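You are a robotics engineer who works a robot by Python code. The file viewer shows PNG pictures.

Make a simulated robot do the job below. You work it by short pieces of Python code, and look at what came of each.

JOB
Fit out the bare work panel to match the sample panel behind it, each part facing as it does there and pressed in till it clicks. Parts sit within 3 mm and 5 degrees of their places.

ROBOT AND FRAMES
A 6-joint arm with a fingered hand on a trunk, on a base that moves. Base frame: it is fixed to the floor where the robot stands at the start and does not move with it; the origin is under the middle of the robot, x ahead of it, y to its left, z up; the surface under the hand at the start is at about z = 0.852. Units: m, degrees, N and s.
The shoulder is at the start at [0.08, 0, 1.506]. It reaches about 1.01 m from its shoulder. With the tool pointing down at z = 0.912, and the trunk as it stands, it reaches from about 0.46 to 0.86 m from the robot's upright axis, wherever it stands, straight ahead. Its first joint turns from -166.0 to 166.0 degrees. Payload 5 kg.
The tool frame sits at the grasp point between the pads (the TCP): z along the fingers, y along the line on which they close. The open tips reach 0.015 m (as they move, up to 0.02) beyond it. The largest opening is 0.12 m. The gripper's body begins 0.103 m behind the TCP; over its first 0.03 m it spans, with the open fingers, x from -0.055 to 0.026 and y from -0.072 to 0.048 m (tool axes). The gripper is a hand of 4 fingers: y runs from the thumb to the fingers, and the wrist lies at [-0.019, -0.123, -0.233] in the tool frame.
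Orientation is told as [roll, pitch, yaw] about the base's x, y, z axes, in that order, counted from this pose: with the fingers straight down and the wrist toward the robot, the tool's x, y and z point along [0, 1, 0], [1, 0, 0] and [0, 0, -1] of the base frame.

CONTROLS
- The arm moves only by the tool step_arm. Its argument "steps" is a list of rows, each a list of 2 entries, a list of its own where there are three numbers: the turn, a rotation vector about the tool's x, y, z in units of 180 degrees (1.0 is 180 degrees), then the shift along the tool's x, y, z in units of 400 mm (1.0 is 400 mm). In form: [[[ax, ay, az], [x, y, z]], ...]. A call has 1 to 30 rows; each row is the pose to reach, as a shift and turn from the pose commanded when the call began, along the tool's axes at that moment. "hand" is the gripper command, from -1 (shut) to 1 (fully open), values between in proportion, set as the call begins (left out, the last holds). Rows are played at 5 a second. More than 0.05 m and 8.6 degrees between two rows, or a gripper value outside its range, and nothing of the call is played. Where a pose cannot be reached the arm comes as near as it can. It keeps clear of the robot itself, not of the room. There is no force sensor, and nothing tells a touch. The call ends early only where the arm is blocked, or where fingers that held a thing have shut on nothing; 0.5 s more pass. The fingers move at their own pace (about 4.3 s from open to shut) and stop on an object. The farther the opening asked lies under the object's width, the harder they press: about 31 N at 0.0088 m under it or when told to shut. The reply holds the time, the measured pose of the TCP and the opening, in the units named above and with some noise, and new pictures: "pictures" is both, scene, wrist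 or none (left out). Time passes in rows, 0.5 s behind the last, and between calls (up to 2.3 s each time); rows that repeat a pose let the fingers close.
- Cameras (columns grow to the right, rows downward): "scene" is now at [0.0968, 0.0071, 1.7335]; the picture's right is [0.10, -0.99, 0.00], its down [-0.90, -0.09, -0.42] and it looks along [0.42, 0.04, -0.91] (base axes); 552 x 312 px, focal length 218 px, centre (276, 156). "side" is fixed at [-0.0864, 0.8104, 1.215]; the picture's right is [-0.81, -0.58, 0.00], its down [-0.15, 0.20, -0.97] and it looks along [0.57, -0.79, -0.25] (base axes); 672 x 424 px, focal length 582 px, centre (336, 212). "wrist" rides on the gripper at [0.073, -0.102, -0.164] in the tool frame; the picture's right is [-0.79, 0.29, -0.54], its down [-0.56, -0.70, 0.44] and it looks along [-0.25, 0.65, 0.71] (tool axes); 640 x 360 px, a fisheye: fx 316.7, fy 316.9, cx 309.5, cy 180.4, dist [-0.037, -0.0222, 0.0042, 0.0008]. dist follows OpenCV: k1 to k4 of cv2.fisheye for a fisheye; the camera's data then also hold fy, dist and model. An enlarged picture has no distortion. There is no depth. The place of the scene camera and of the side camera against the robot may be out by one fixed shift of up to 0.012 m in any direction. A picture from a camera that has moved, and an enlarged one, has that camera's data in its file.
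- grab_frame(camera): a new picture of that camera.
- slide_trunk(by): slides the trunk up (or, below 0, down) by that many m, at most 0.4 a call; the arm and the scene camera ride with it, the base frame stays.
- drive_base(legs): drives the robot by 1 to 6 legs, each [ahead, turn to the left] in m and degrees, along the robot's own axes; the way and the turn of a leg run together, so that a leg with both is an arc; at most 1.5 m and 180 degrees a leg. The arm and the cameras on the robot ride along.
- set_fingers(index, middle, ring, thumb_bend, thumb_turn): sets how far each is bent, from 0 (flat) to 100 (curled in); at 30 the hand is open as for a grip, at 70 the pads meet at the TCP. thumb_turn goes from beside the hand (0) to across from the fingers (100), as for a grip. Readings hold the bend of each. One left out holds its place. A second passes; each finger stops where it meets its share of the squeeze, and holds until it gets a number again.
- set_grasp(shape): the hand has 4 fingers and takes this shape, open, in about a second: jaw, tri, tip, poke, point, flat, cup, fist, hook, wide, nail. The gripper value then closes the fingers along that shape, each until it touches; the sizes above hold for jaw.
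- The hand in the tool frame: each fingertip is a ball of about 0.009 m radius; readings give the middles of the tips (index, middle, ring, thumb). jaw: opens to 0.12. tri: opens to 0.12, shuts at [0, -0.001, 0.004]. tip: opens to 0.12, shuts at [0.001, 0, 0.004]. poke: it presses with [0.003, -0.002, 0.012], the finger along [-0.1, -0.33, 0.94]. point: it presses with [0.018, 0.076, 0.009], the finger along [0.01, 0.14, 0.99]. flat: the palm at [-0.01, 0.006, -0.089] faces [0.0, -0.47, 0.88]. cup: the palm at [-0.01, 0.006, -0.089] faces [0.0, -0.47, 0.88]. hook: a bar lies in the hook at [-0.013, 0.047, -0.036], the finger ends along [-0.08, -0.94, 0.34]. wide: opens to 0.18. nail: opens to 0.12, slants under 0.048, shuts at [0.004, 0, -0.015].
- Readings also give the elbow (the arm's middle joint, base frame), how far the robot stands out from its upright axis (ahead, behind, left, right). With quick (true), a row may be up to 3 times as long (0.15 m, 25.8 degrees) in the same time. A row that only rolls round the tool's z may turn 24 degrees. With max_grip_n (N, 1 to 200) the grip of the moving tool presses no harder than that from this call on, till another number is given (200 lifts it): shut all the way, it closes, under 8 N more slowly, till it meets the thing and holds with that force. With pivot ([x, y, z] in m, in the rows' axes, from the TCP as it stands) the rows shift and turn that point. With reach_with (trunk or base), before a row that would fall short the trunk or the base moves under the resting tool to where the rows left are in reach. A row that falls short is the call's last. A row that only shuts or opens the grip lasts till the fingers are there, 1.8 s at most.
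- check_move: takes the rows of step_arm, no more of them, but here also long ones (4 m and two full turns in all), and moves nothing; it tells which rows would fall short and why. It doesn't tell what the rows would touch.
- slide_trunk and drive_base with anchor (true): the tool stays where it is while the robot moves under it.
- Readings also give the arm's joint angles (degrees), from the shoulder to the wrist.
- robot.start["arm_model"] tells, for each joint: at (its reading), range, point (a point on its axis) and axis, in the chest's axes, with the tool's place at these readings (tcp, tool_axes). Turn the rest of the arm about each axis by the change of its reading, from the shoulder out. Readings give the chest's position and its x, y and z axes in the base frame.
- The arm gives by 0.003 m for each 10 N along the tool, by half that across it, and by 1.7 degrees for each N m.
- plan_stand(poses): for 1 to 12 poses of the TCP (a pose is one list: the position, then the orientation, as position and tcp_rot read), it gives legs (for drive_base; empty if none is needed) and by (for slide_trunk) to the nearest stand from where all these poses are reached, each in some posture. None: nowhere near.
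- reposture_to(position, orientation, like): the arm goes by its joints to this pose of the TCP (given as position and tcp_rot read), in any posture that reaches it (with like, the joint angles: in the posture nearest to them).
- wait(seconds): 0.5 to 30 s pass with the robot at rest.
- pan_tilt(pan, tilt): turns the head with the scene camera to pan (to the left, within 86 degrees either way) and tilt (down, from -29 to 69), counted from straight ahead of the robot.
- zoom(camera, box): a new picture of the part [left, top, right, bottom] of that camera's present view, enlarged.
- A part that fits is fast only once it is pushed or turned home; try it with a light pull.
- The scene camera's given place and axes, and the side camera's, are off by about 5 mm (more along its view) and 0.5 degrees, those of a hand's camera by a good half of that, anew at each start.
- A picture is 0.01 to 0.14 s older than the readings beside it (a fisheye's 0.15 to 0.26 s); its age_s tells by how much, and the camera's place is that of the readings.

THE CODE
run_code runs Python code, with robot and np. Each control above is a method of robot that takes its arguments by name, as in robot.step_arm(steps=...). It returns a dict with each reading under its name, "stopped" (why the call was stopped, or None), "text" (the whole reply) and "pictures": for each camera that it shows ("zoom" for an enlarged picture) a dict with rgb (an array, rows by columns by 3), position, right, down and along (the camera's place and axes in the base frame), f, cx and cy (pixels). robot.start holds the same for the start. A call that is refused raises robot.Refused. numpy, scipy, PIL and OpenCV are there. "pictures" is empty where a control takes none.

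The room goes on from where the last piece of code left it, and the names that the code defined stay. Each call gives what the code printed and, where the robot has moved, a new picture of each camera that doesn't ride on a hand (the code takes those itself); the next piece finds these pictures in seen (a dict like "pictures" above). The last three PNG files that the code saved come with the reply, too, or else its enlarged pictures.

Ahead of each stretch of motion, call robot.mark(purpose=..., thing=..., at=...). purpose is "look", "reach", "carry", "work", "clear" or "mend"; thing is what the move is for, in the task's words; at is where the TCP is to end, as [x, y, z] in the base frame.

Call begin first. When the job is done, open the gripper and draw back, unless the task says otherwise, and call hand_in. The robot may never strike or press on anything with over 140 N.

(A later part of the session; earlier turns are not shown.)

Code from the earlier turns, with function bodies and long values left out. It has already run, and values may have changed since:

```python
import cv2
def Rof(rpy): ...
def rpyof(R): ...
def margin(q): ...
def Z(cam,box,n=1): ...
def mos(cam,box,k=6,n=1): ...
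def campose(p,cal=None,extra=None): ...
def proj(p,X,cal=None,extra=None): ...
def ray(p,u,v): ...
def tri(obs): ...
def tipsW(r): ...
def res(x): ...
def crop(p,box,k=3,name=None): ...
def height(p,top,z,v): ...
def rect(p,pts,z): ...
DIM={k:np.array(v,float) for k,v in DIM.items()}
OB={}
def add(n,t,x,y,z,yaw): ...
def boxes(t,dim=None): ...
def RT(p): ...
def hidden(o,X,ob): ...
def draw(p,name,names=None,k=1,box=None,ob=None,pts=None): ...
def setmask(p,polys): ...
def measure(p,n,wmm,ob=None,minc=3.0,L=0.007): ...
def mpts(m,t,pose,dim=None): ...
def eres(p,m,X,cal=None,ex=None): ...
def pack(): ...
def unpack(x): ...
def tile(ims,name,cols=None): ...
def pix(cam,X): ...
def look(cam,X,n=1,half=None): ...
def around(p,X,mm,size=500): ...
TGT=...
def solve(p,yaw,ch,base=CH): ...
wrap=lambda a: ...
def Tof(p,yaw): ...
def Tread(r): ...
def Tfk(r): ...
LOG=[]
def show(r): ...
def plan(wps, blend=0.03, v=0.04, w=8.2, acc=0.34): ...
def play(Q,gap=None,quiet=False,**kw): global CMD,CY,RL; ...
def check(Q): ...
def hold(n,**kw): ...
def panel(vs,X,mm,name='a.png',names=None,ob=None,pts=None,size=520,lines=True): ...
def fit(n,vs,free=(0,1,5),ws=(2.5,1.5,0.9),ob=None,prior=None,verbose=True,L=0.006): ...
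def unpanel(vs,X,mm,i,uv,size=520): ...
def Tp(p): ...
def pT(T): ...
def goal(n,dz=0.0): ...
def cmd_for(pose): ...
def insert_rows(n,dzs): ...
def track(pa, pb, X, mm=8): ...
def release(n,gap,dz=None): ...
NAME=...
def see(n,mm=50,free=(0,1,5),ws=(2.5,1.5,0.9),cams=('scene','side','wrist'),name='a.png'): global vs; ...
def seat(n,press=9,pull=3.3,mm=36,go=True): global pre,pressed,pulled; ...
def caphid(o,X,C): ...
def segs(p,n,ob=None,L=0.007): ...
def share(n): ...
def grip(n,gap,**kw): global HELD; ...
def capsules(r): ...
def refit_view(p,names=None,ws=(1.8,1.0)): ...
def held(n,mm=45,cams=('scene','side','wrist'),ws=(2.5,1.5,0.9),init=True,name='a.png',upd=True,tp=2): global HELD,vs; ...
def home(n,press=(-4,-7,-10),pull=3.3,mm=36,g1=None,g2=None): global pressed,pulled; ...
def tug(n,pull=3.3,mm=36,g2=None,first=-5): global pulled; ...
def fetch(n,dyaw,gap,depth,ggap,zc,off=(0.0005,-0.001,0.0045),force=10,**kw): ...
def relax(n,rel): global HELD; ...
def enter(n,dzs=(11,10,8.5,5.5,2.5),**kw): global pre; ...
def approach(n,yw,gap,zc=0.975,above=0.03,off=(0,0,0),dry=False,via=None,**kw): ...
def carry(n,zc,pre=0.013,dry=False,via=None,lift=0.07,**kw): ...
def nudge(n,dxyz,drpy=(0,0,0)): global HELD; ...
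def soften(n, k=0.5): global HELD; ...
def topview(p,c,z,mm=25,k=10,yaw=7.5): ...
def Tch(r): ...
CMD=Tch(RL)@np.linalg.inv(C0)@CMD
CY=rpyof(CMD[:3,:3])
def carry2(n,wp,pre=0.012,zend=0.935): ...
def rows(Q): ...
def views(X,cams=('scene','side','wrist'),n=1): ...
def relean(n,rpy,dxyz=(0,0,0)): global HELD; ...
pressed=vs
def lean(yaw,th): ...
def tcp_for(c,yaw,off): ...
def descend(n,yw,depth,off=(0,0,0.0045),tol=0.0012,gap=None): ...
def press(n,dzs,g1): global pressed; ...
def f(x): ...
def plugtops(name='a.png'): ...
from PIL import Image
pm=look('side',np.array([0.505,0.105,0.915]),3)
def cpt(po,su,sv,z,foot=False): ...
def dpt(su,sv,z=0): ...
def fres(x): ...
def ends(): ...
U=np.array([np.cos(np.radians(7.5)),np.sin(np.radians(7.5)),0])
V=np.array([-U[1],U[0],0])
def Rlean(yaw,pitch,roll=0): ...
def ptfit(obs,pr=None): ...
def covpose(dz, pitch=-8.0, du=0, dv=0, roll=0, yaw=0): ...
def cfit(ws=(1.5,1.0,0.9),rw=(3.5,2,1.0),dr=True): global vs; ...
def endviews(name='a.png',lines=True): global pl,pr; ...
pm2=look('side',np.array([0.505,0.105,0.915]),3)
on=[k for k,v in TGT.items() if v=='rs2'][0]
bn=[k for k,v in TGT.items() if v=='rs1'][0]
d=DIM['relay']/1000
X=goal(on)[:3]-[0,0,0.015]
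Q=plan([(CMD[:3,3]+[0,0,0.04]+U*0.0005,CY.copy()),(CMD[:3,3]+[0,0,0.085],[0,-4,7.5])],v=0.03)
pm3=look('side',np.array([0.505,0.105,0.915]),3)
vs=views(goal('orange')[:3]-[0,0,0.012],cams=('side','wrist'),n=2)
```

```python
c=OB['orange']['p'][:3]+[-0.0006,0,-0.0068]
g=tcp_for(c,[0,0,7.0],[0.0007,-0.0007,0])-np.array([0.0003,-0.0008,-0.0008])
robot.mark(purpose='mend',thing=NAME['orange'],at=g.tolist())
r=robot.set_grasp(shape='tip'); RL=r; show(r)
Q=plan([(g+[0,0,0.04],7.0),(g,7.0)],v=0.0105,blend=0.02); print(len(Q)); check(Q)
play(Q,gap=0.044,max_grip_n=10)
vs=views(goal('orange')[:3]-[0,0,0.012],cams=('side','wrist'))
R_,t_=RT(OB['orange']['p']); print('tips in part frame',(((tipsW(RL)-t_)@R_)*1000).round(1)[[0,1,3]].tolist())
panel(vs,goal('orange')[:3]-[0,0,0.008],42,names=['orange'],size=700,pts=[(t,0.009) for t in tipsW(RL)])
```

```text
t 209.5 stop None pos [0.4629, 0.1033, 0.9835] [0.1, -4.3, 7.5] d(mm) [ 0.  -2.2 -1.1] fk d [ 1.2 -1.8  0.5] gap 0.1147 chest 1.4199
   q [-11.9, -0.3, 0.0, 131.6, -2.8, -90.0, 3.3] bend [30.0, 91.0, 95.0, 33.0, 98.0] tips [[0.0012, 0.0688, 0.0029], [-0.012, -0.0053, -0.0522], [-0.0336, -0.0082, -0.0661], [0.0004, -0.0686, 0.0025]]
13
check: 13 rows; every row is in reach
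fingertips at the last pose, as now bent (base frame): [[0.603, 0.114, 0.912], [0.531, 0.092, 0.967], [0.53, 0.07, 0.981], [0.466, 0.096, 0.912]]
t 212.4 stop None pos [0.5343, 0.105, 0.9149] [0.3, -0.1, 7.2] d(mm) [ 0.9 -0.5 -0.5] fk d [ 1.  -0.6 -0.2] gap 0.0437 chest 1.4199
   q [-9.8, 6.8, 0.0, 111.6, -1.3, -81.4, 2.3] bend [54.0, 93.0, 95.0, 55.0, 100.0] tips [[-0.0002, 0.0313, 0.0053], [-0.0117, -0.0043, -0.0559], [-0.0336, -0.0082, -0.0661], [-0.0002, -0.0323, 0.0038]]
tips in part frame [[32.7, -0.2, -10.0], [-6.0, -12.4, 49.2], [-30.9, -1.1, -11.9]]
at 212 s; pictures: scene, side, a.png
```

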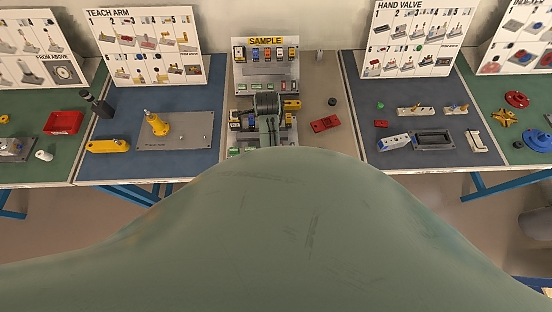

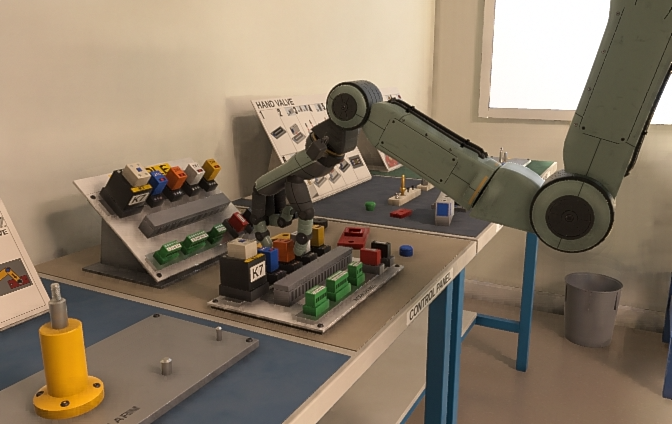

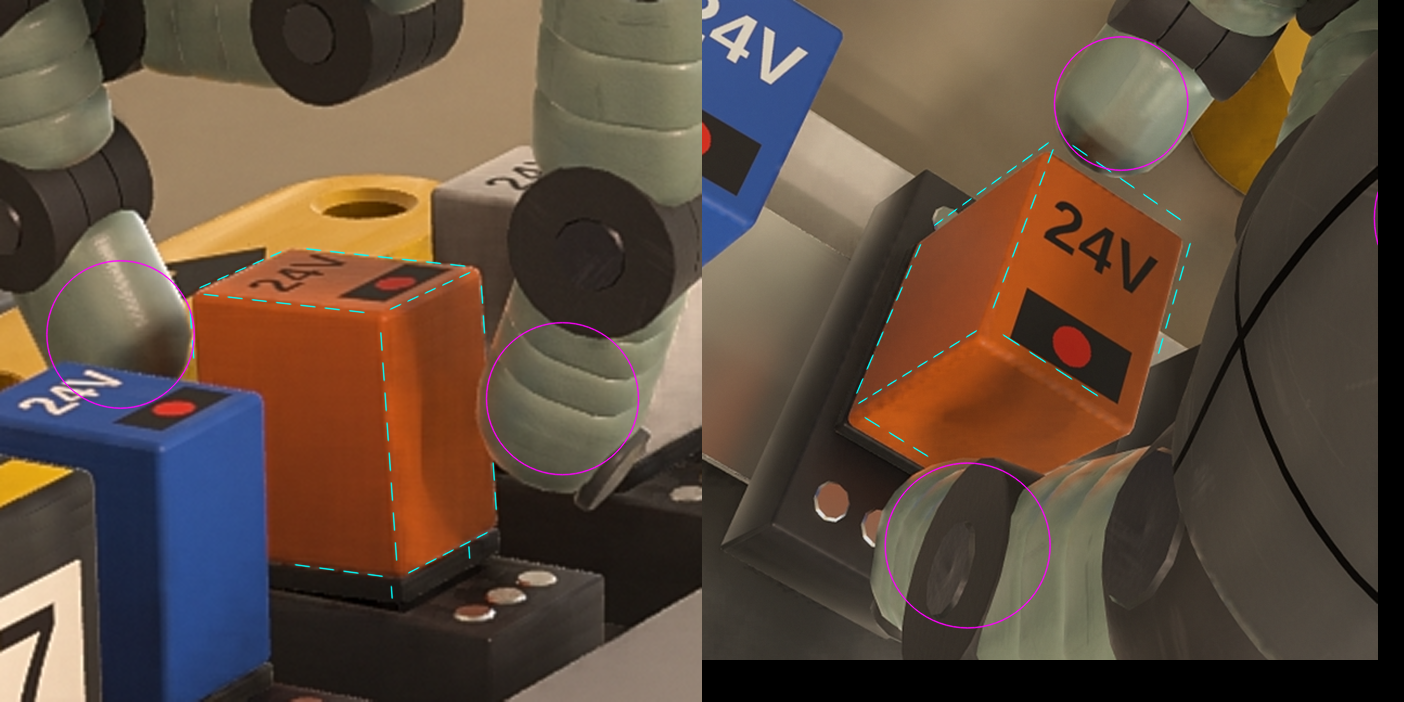

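```python
g2=CMD[:3,3]-U*0.002+V*0.0006
robot.mark(purpose='mend',thing=NAME['orange'],at=g2.tolist())
play([np.r_[g2,CY]]*6,gap=0.012,max_grip_n=10)
held('orange',init=False,upd=True,cams=('side','wrist'),mm=38)
```

```text
t 214.1 stop None pos [0.5328, 0.1043, 0.9141] [0.3, -0.2, 7.1] d(mm) [ 1.5 -1.6 -1.3] fk d [ 1.1 -1.8 -0.8] gap 0.0249 chest 1.4198
   q [-9.8, 6.4, 0.0, 112.0, -1.4, -81.3, 2.4] bend [61.0, 99.0, 100.0, 62.0, 100.0] tips [[0.0023, 0.0207, 0.006], [-0.0107, -0.0039, -0.0658], [-0.0328, -0.0062, -0.0749], [0.0012, -0.0213, 0.0029]]
  wrist refit 147 [ 1.7  0.4 -0.2  0.  -0.6  0.3]
orange [0.5333 0.1054 0.9212 0.0138 3.5552 5.7336] n [('side', 29), ('wrist', 27)] med 0.44 sd [0.25 0.2  0.13 0.44 0.46 0.44] chg [-0.1  0.1 -0.1 -0.1  0.6 -0.6]
  vs goal: top [2.  0.4 0.6] ang [ 0.   3.6 -1.8] foot xy [-0.7  0.1]
at 214 s; pictures: scene, side, a.png
```

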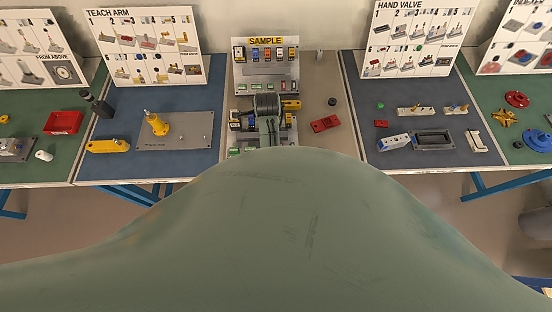

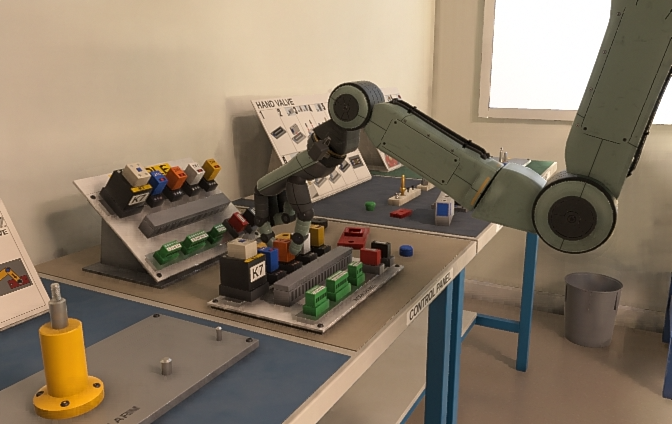

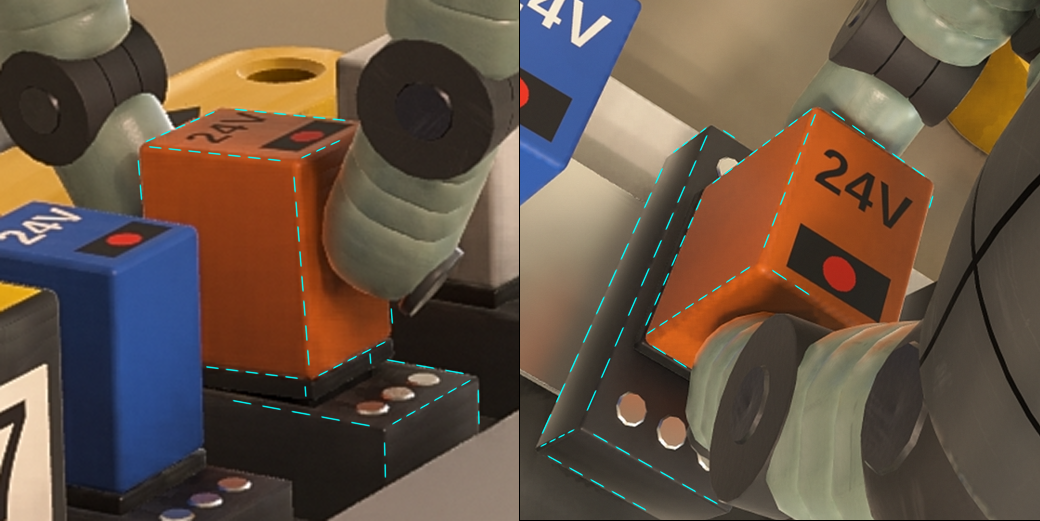

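```python
pre=vs
OB['orange']['p'][3:]=[0,2.8,6.5]; HELD=np.linalg.inv(CMD)@Tp(OB['orange']['p'])
Q=np.array(insert_rows('orange',[2.5,5.0])); Q[0]=(Q[1]+np.r_[CMD[:3,3],CY])/2; print(Q.round(4))
robot.mark(purpose='mend',thing=NAME['orange'],at=cmd_for(goal('orange',0.02))[0].tolist())
play(Q); print(RL['chest position'])
held('orange',init=True,upd=False,cams=('side','wrist'),mm=38)
XL=(Tp(goal('orange'))@[d[0]/2+0.001,d[1]/2,-0.002,1])[:3]; print(track(pre[0],vs[0],XL,3))
```

```text
[[ 0.5304  0.1057  0.9175 -0.0122 -1.3999  7.5003]
 [ 0.5296  0.1055  0.9197 -0.0245 -2.7999  8.0006]]
t 215.0 stop None pos [0.5315, 0.1031, 0.9163] [0.0, -2.7, 8.2] d(mm) [ 1.9 -2.4 -3.4] fk d [ 1.2 -2.1 -2.4] gap 0.0244 chest 1.4199
   q [-9.7, 4.7, 0.0, 113.6, -1.0, -78.6, 1.5] bend [61.0, 100.0, 100.0, 62.0, 100.0] tips [[0.0023, 0.0207, 0.006], [-0.0109, -0.0026, -0.069], [-0.0327, -0.0055, -0.0779], [0.0012, -0.0213, 0.0029]]
[-0.0624, -0.0007, 1.4199]
  wrist refit 152 [-0.5 -1.5  1.6  0.4  0.5 -0.1]
orange [0.5324 0.1054 0.922  0.0107 2.4251 7.1127] n [('side', 29), ('wrist', 27)] med 0.5 sd [0.33 0.22 0.14 0.43 0.7  0.44] chg [ 1.   0.4 -0.7  0.   2.4 -0.4]
  vs goal: top [1.  0.4 1.4] ang [ 0.   2.4 -0.4] foot xy [-0.8  0.1]
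(np.float64(1.1), np.float64(-0.7), 0.97)
at 215 s; pictures: scene, side, a.png
```

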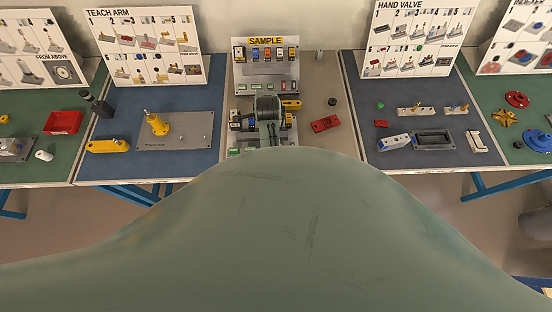

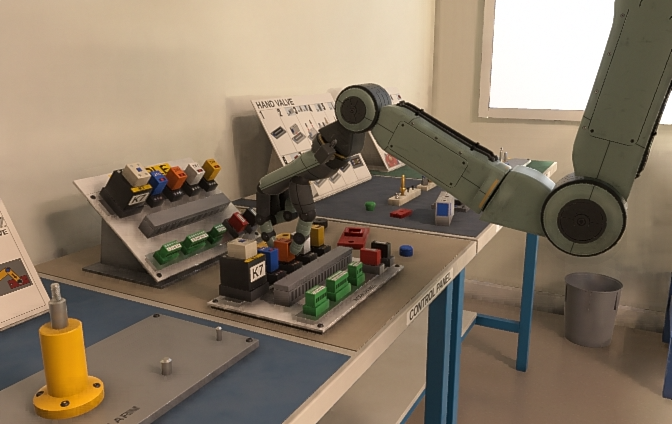

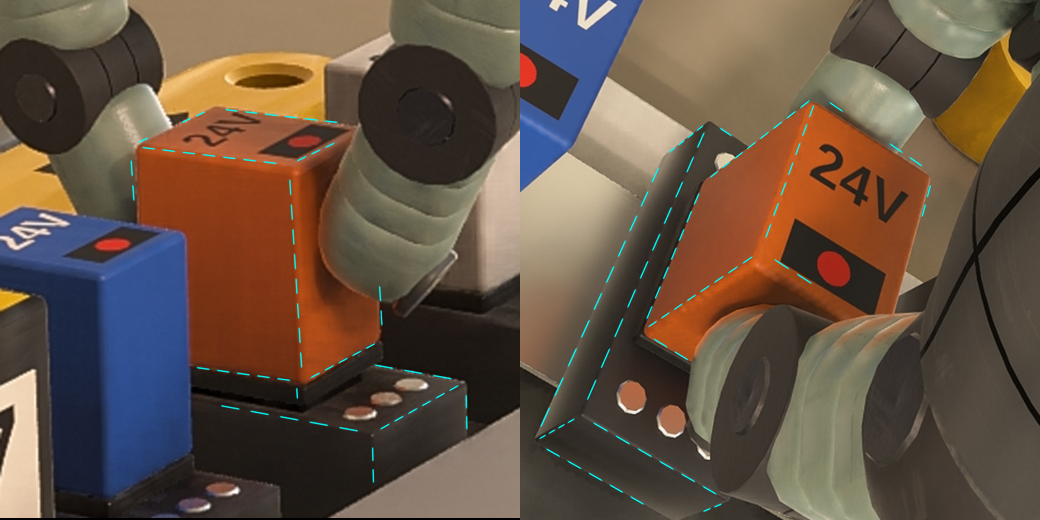

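```python
pre2=vs
play(insert_rows('orange',[7.5,10]),max_grip_n=12); print(RL['chest position'])
held('orange',init=True,upd=False,cams=('side','wrist'),mm=38,ws=(4,2.5,1.5,0.9))
print(track(pre2[0],vs[0],XL,3))
```

```text
t 216.1 stop None pos [0.5307, 0.1036, 0.9249] [0.0, -2.8, 8.2] d(mm) [ 1.1 -1.9  0.2] fk d [ 0.9 -1.5 -0.9] gap 0.0229 chest 1.4186
   q [-9.7, 5.1, 0.0, 114.4, -0.9, -79.7, 1.5] bend [61.0, 100.0, 100.0, 63.0, 100.0] tips [[0.0023, 0.0207, 0.006], [-0.0109, -0.0026, -0.069], [-0.0327, -0.0055, -0.0779], [0.0012, -0.0213, 0.0029]]
[-0.0635, -0.0006, 1.4186]
  wrist refit 152 [ 0.7 -0.1  0.   0.2 -0.6  0.1]
orange [ 0.5311  0.1053  0.9305  0.5591 -0.5903  8.699 ] n [('side', 39), ('wrist', 33)] med 0.47 sd [0.25 0.23 0.12 0.41 0.47 0.55] chg [-0.2  0.3  0.2  0.6 -0.6  1.2]
  vs goal: top [-0.2  0.3  9.9] ang [ 0.6 -0.6  1.2] foot xy [0.2 0.7]
(np.float64(0.1), np.float64(-5.0), 0.8)
at 216 s; pictures: scene, side, a.png
```

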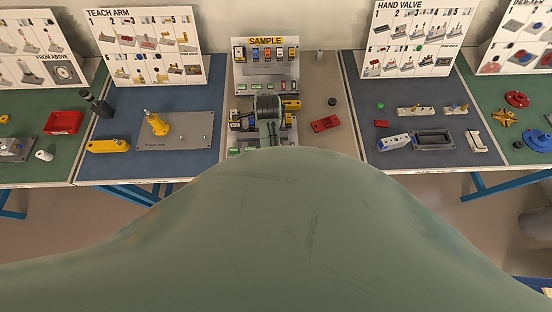

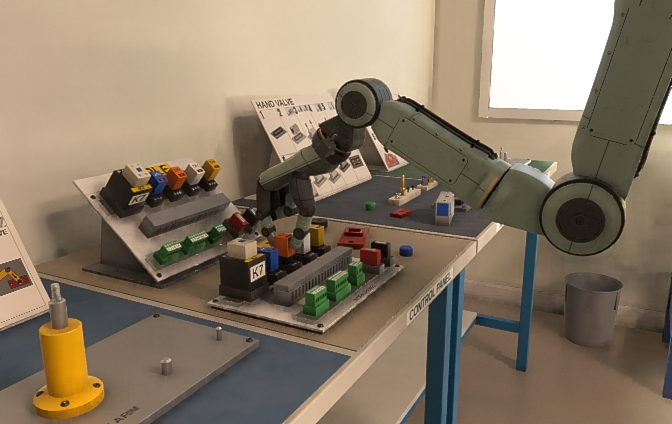

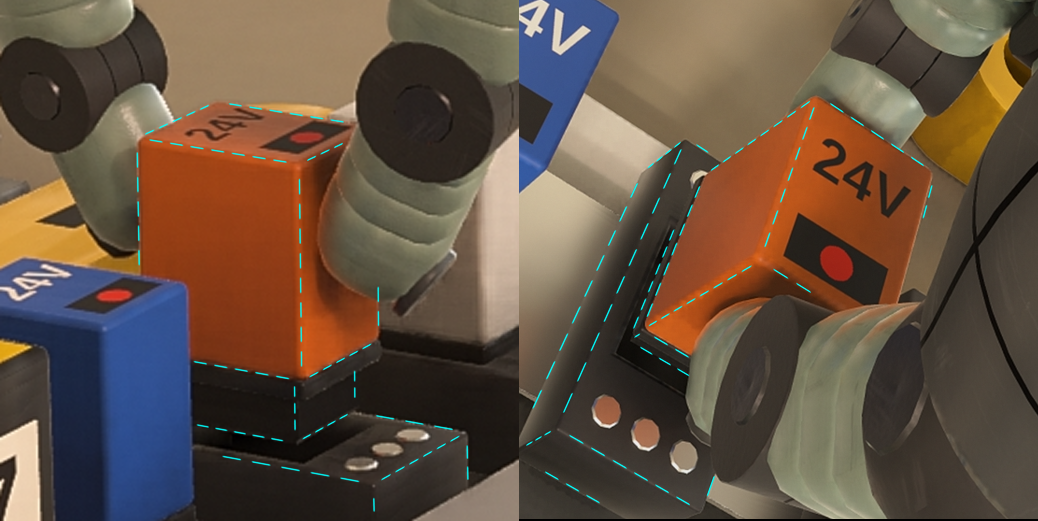

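```python
held('orange',init=False,upd=False,cams=('side','wrist'),mm=38)
po=OB['orange']['p'].copy(); po[3:5]*=0.6; HELD=np.linalg.inv(CMD)@Tp(po)
robot.mark(purpose='mend',thing=NAME['orange'],at=cmd_for(goal('orange'))[0].tolist())
play(insert_rows('orange',[16,20,15,9.3]),max_grip_n=10); print(RL['chest position'])
held('orange',init=True,upd=False,cams=('side','wrist'),mm=38)
```

```text
wrist refit 152 [ 0.4  0.2 -0.1  0.1 -0.7  0.2]
orange [ 0.531   0.1054  0.9306  0.4028 -0.7325  8.6781] n [('side', 39), ('wrist', 33)] med 0.52 sd [0.24 0.24 0.13 0.42 0.43 0.51] chg [-0.2  0.1  0.  -0.2 -0.1 -0. ]
  vs goal: top [-0.4  0.4  9.9] ang [ 0.4 -0.7  1.2] foot xy [0.1 0.7]
t 217.6 stop None pos [0.5304, 0.1033, 0.9244] [0.1, -2.3, 7.1] d(mm) [ 0.5 -1.8  0.3] fk d [ 0.3 -1.2 -0.6] gap 0.0228 chest 1.4186
   q [-10.0, 5.3, 0.0, 114.3, -1.7, -80.3, 2.6] bend [62.0, 100.0, 100.0, 63.0, 100.0] tips [[0.0008, 0.0206, 0.0049], [-0.0109, -0.0026, -0.069], [-0.0327, -0.0055, -0.0779], [0.001, -0.021, 0.0041]]
[-0.0633, -0.0005, 1.4186]
  wrist refit 151 [ 0.5 -1.6  1.2  1.  -0.2  0.3]
orange [ 0.5305  0.1049  0.9298 -0.2047 -0.2985  5.5921] n [('side', 39), ('wrist', 33)] med 0.45 sd [0.21 0.17 0.11 0.31 0.36 0.37] chg [-0.9 -0.1  0.  -0.2 -0.3 -1.9]
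  vs goal: top [-0.9 -0.1  9.2] ang [-0.2 -0.3 -1.9] foot xy [-0.6 -0.2]
at 218 s; pictures: scene, side, a.png
```

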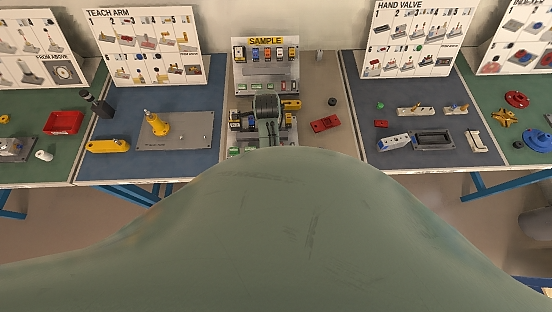

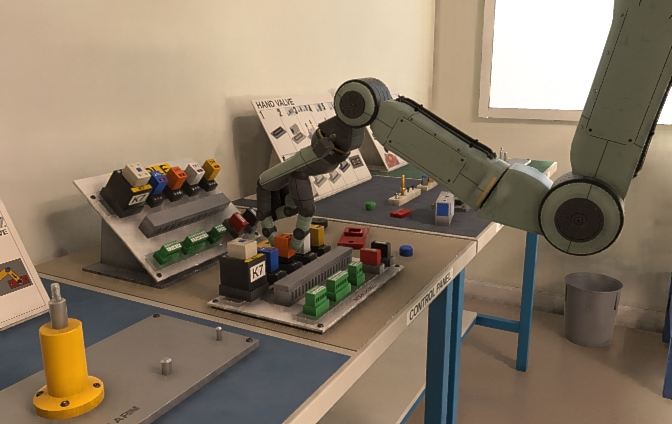

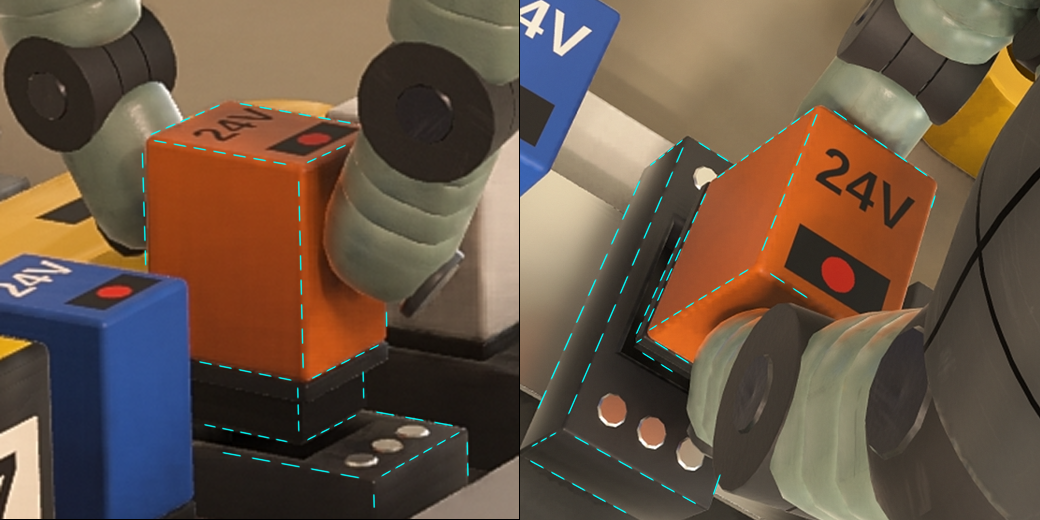

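```python
po=OB['orange']['p'].copy(); po[3:5]*=0.6; po[5]=6.1; HELD=np.linalg.inv(CMD)@Tp(po)
play(insert_rows('orange',[8,5,1])); print(RL['chest position'])
held('orange',init=True,upd=False,cams=('side','wrist'),mm=38,ws=(4,2.5,1.5,0.9)); pre=vs
```

```text
t 218.5 stop None pos [0.5309, 0.1056, 0.9192] [0.2, -2.3, 8.5] d(mm) [0.1 0.4 3.3] fk d [ 0.7 -2.6  4.8] gap 0.0225 chest 1.4208
   q [-9.4, 5.3, 0.0, 113.3, -0.5, -79.3, 0.9] bend [62.0, 100.0, 100.0, 63.0, 100.0] tips [[0.0008, 0.0206, 0.0049], [-0.0109, -0.0026, -0.069], [-0.0327, -0.0055, -0.0779], [0.0013, -0.0217, 0.0046]]
[-0.0645, -0.0009, 1.4208]
  wrist refit 153 [-0.5 -0.5  1.9 -0.5 -1.  -0.1]
orange [0.5307 0.1051 0.9261 0.9361 0.0791 6.4727] n [('side', 30), ('wrist', 26)] med 0.54 sd [0.23 0.2  0.14 0.48 0.42 0.44] chg [-0.7  0.1  0.4  0.9  0.1 -1. ]
  vs goal: top [-0.7  0.1  5.5] ang [ 0.9  0.1 -1. ] foot xy [-0.8  0.8]
at 219 s; pictures: scene, side, a.png
```

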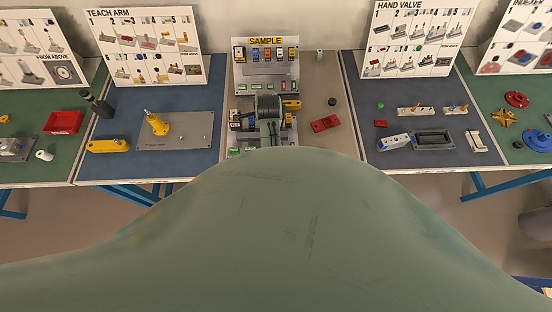

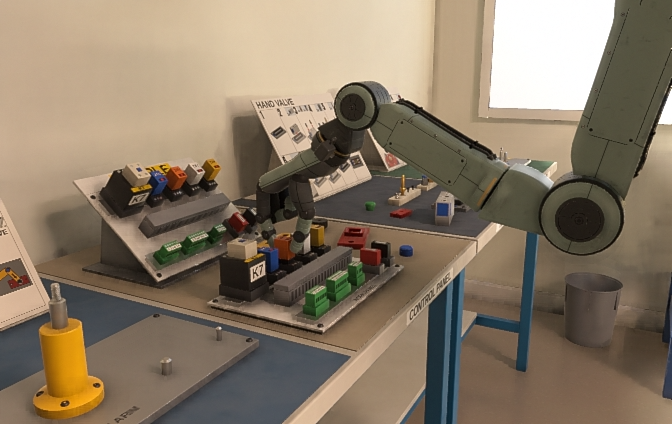

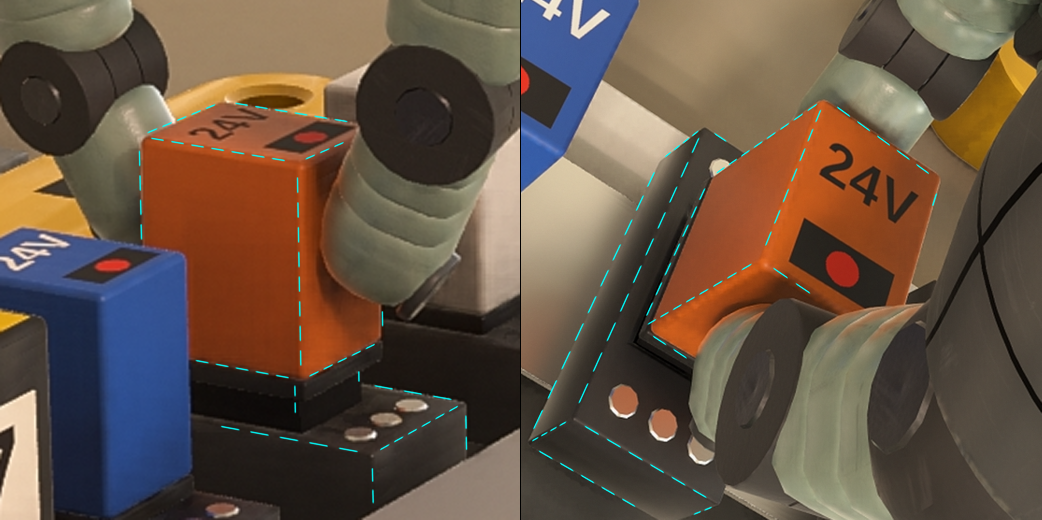

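```python
nudge('orange',[0.7,0,0])
press('orange',[-0.5,-4,-8,-11],30); print(RL['chest position'])
```

```text
t 219.6 stop None pos [0.5314, 0.1025, 0.9119] [0.2, -2.5, 8.4] d(mm) [-0.1 -2.7  8. ] fk d [-0.3 -1.5 10.5] gap 0.0218 chest 1.4202
   q [-9.4, 4.9, 0.0, 112.5, -0.5, -77.8, 1.0] bend [62.0, 100.0, 100.0, 63.0, 100.0] tips [[0.0018, 0.0199, 0.0057], [-0.0109, -0.0026, -0.069], [-0.0341, -0.0047, -0.0784], [0.0007, -0.0207, 0.0033]]
  wrist refit 149 [-0.6  0.1  1.8 -0.3 -0.9 -0. ]
orange [0.5329 0.1047 0.9205 0.8017 3.0348 7.8012] n [('side', 27), ('wrist', 26)] med 0.57 sd [0.35 0.24 0.17 0.49 0.71 0.52] chg [ 1.5 -0.3 -0.1  0.8  3.   0.3]
  vs goal: top [ 1.5 -0.3 -0.1] ang [0.8 3.  0.3] foot xy [-0.8  0. ]
[-0.0665, -0.0003, 1.4202]
at 220 s; pictures: scene, side, a.png, b.png
```

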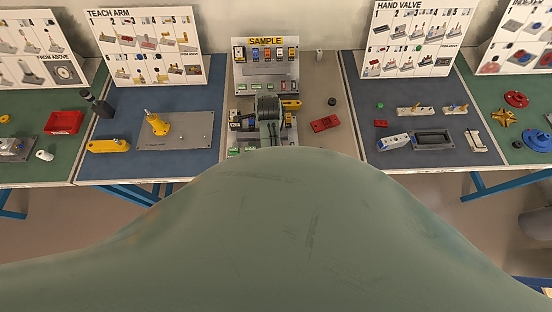

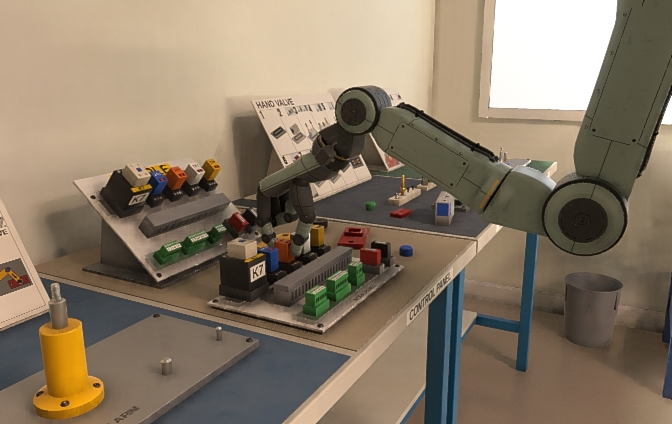

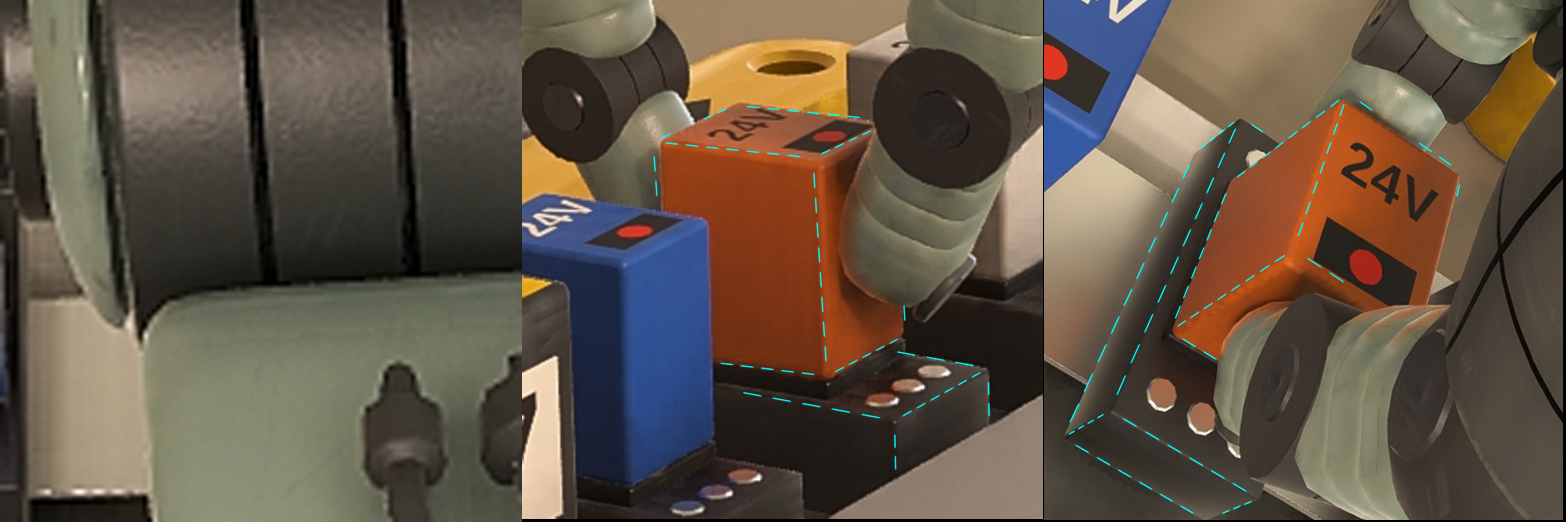

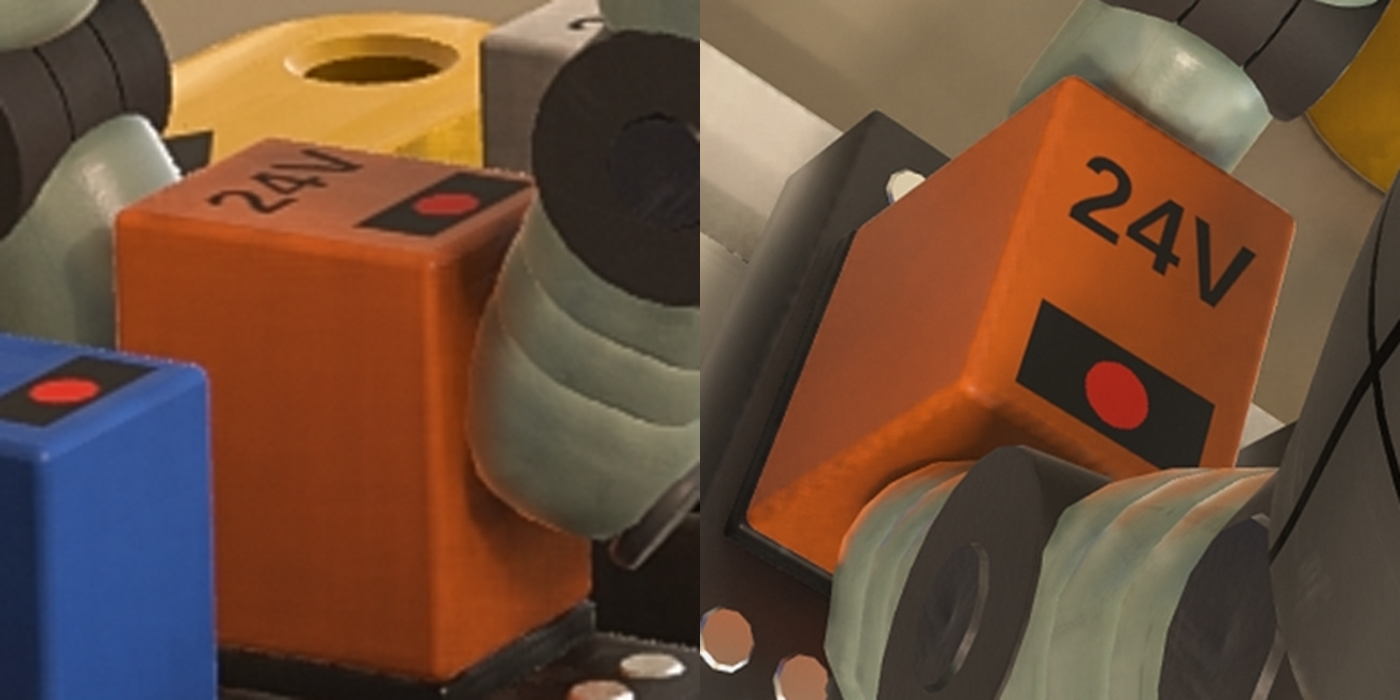

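```python
play(insert_rows('orange',[-5.5,-0.5,2.0])); print(RL['chest position'])
pu=look('side',goal('orange')[:3]-[0,0,0.02],2)
for nm,pt in (('top back',[d[0]/2-0.001,d[1]/2,-0.002,1]),('label',[0.007,0,0,1]),('low left',[-d[0]/2,d[1]/2,-d[2]+0.001,1])):
    XL=(Tp(goal('orange'))@pt)[:3]; print(nm,track(pressed[1],pu,XL,3))
OB['orange']['p']=goal('orange')
Image.fromarray(draw(pu,None,names=['orange','blue'],k=2)).save('a.png')
```

```text
t 220.4 stop None pos [0.5313, 0.1037, 0.9142] [0.1, -2.1, 8.4] d(mm) [-0.2 -1.5 -2.7] fk d [ 0.6 -1.7 -2.1] gap 0.0209 chest 1.4192
   q [-9.5, 5.1, 0.0, 113.0, -0.7, -79.0, 1.1] bend [62.0, 100.0, 100.0, 63.0, 100.0] tips [[0.0018, 0.0199, 0.0057], [-0.0109, -0.0026, -0.069], [-0.0341, -0.0047, -0.0784], [0.0007, -0.0207, 0.0033]]
[-0.0622, -0.0, 1.4192]
top back (np.float64(-0.1), np.float64(-0.1), 0.98)
label (np.float64(-0.1), np.float64(0.0), 0.97)
low left (np.float64(0.0), np.float64(-0.1), 0.98)
at 220 s; pictures: scene, side, a.png
```

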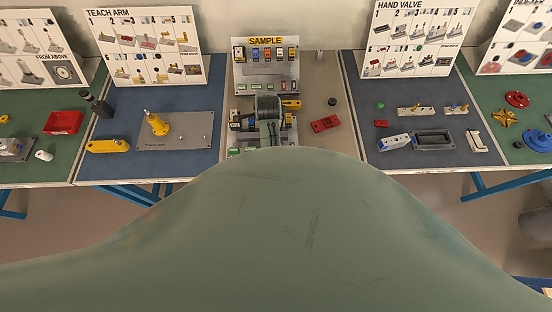

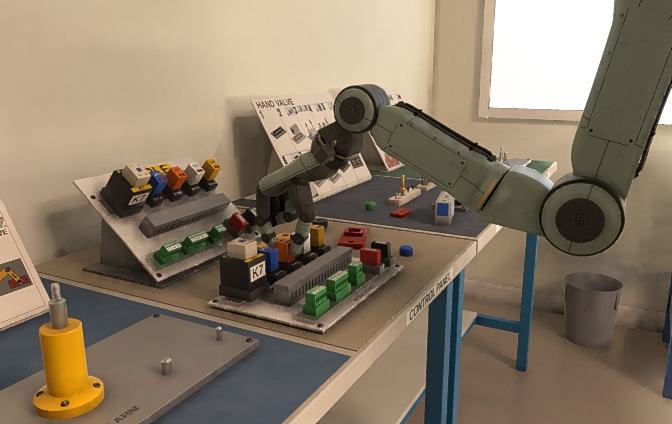

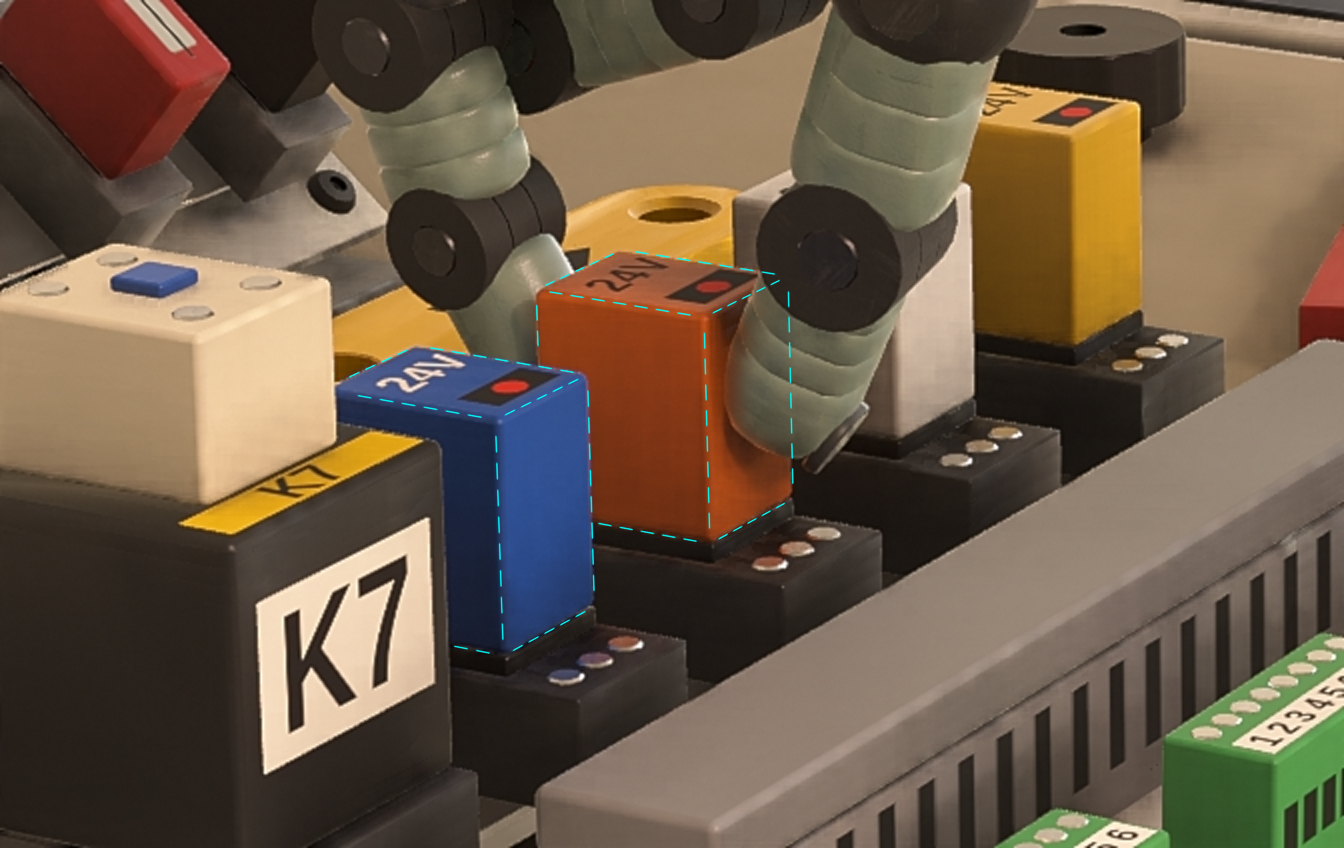

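```python
endp=np.array([0.53,-0.14,1.04])
robot.mark(purpose='clear',thing=NAME['orange'],at=endp.tolist())
play([np.r_[CMD[:3,3],CY]],gap=0.044)
Q=plan([(CMD[:3,3]+[0,0,0.095],[0,0,7.5]),(endp,[0,0,-8])],blend=0.04); check(Q)
play(Q,gap=0.12)
print(RL['finger_gap'])
```

```text
t 222.0 stop None pos [0.5328, 0.1036, 0.917] [0.1, -2.3, 8.5] d(mm) [ 1.3 -1.6  0.1] fk d [ 0.9 -1.  -0.1] gap 0.0435 chest 1.4196
   q [-9.5, 5.2, 0.0, 113.1, -0.6, -79.1, 1.0] bend [55.0, 93.0, 95.0, 55.0, 100.0] tips [[-0.0008, 0.0304, 0.0048], [-0.0111, -0.0055, -0.0561], [-0.0334, -0.0086, -0.0661], [-0.0006, -0.0332, 0.0038]]
check: 11 rows; every row is in reach
fingertips at the last pose, as now bent (base frame): [[0.563, -0.146, 1.033], [0.526, -0.152, 1.094], [0.52, -0.174, 1.104], [0.499, -0.137, 1.036]]
t 224.6 stop None pos [0.5318, -0.1423, 1.0377] [0.7, 0.0, -7.7] d(mm) [ 1.8 -2.3 -2.3] fk d [ 1.8 -2.  -0.9] gap 0.1153 chest 1.4195
   q [20.7, 17.8, 0.0, 120.5, 8.4, -101.9, -8.3] bend [30.0, 93.0, 95.0, 33.0, 97.0] tips [[0.0006, 0.068, 0.0031], [-0.0109, -0.0056, -0.0556], [-0.0334, -0.0086, -0.0661], [-0.0012, -0.0698, 0.0027]]
0.1153
at 225 s; pictures: scene, side
```

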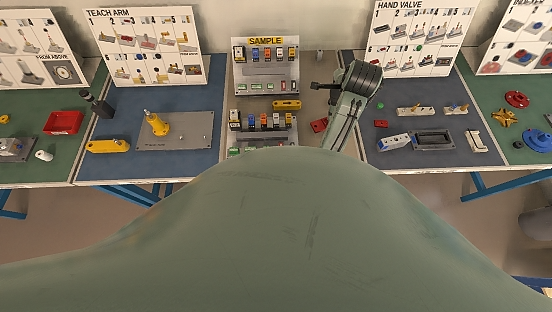

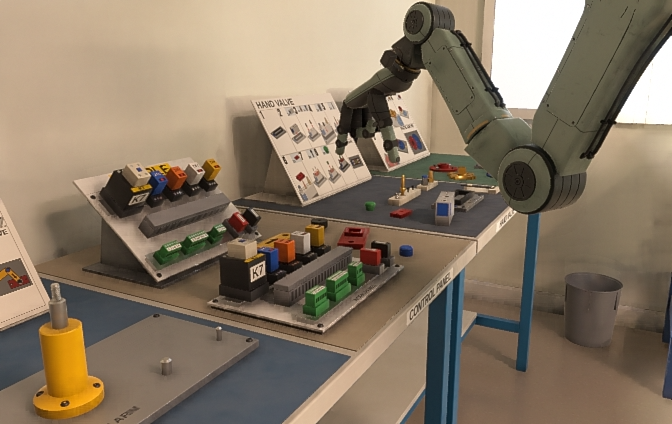

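```python
for n_ in TGT:
    if n_!='aux': print(n_, (OB[n_]['p']-goal(n_)).round(4)); OB[n_]['p']=goal(n_)
print('aux',OB['aux']['p'].round(4),goal('aux').round(4))
ps=mos('side',[200,215,412,335],n=2)
Image.fromarray(cv2.resize(ps['rgb'],None,fx=1.5,fy=1.5,interpolation=cv2.INTER_CUBIC)).save('a.png')
OB['aux']['p']=goal('aux')
draw(ps,'b.png',names=list(TGT),k=1.5)
pc=mos('scene',[215,32,315,160],n=2)
Image.fromarray(cv2.resize(pc['rgb'],None,fx=2,fy=2,interpolation=cv2.INTER_CUBIC)).save('c.png')
```

```text
cover [-0.0001  0.0001  0.0007 -0.334  -3.2258 -0.2136]
orange [0. 0. 0. 0. 0. 0.]
white [0. 0. 0. 0. 0. 0.]
blue [0. 0. 0. 0. 0. 0.]
yellow [0. 0. 0. 0. 0. 0.]
p8 [0. 0. 0. 0. 0. 0.]
p6 [0. 0. 0. 0. 0. 0.]
p4 [0. 0. 0. 0. 0. 0.]
red [0. 0. 0. 0. 0. 0.]
black [0. 0. 0. 0. 0. 0.]
cont [0. 0. 0. 0. 0. 0.]
aux [0.5163 0.2171 0.9495 0.     0.     7.5   ] [0.5163 0.2171 0.9495 0.     0.     7.5   ]
at 225 s; pictures: a.png, b.png, c.png
```

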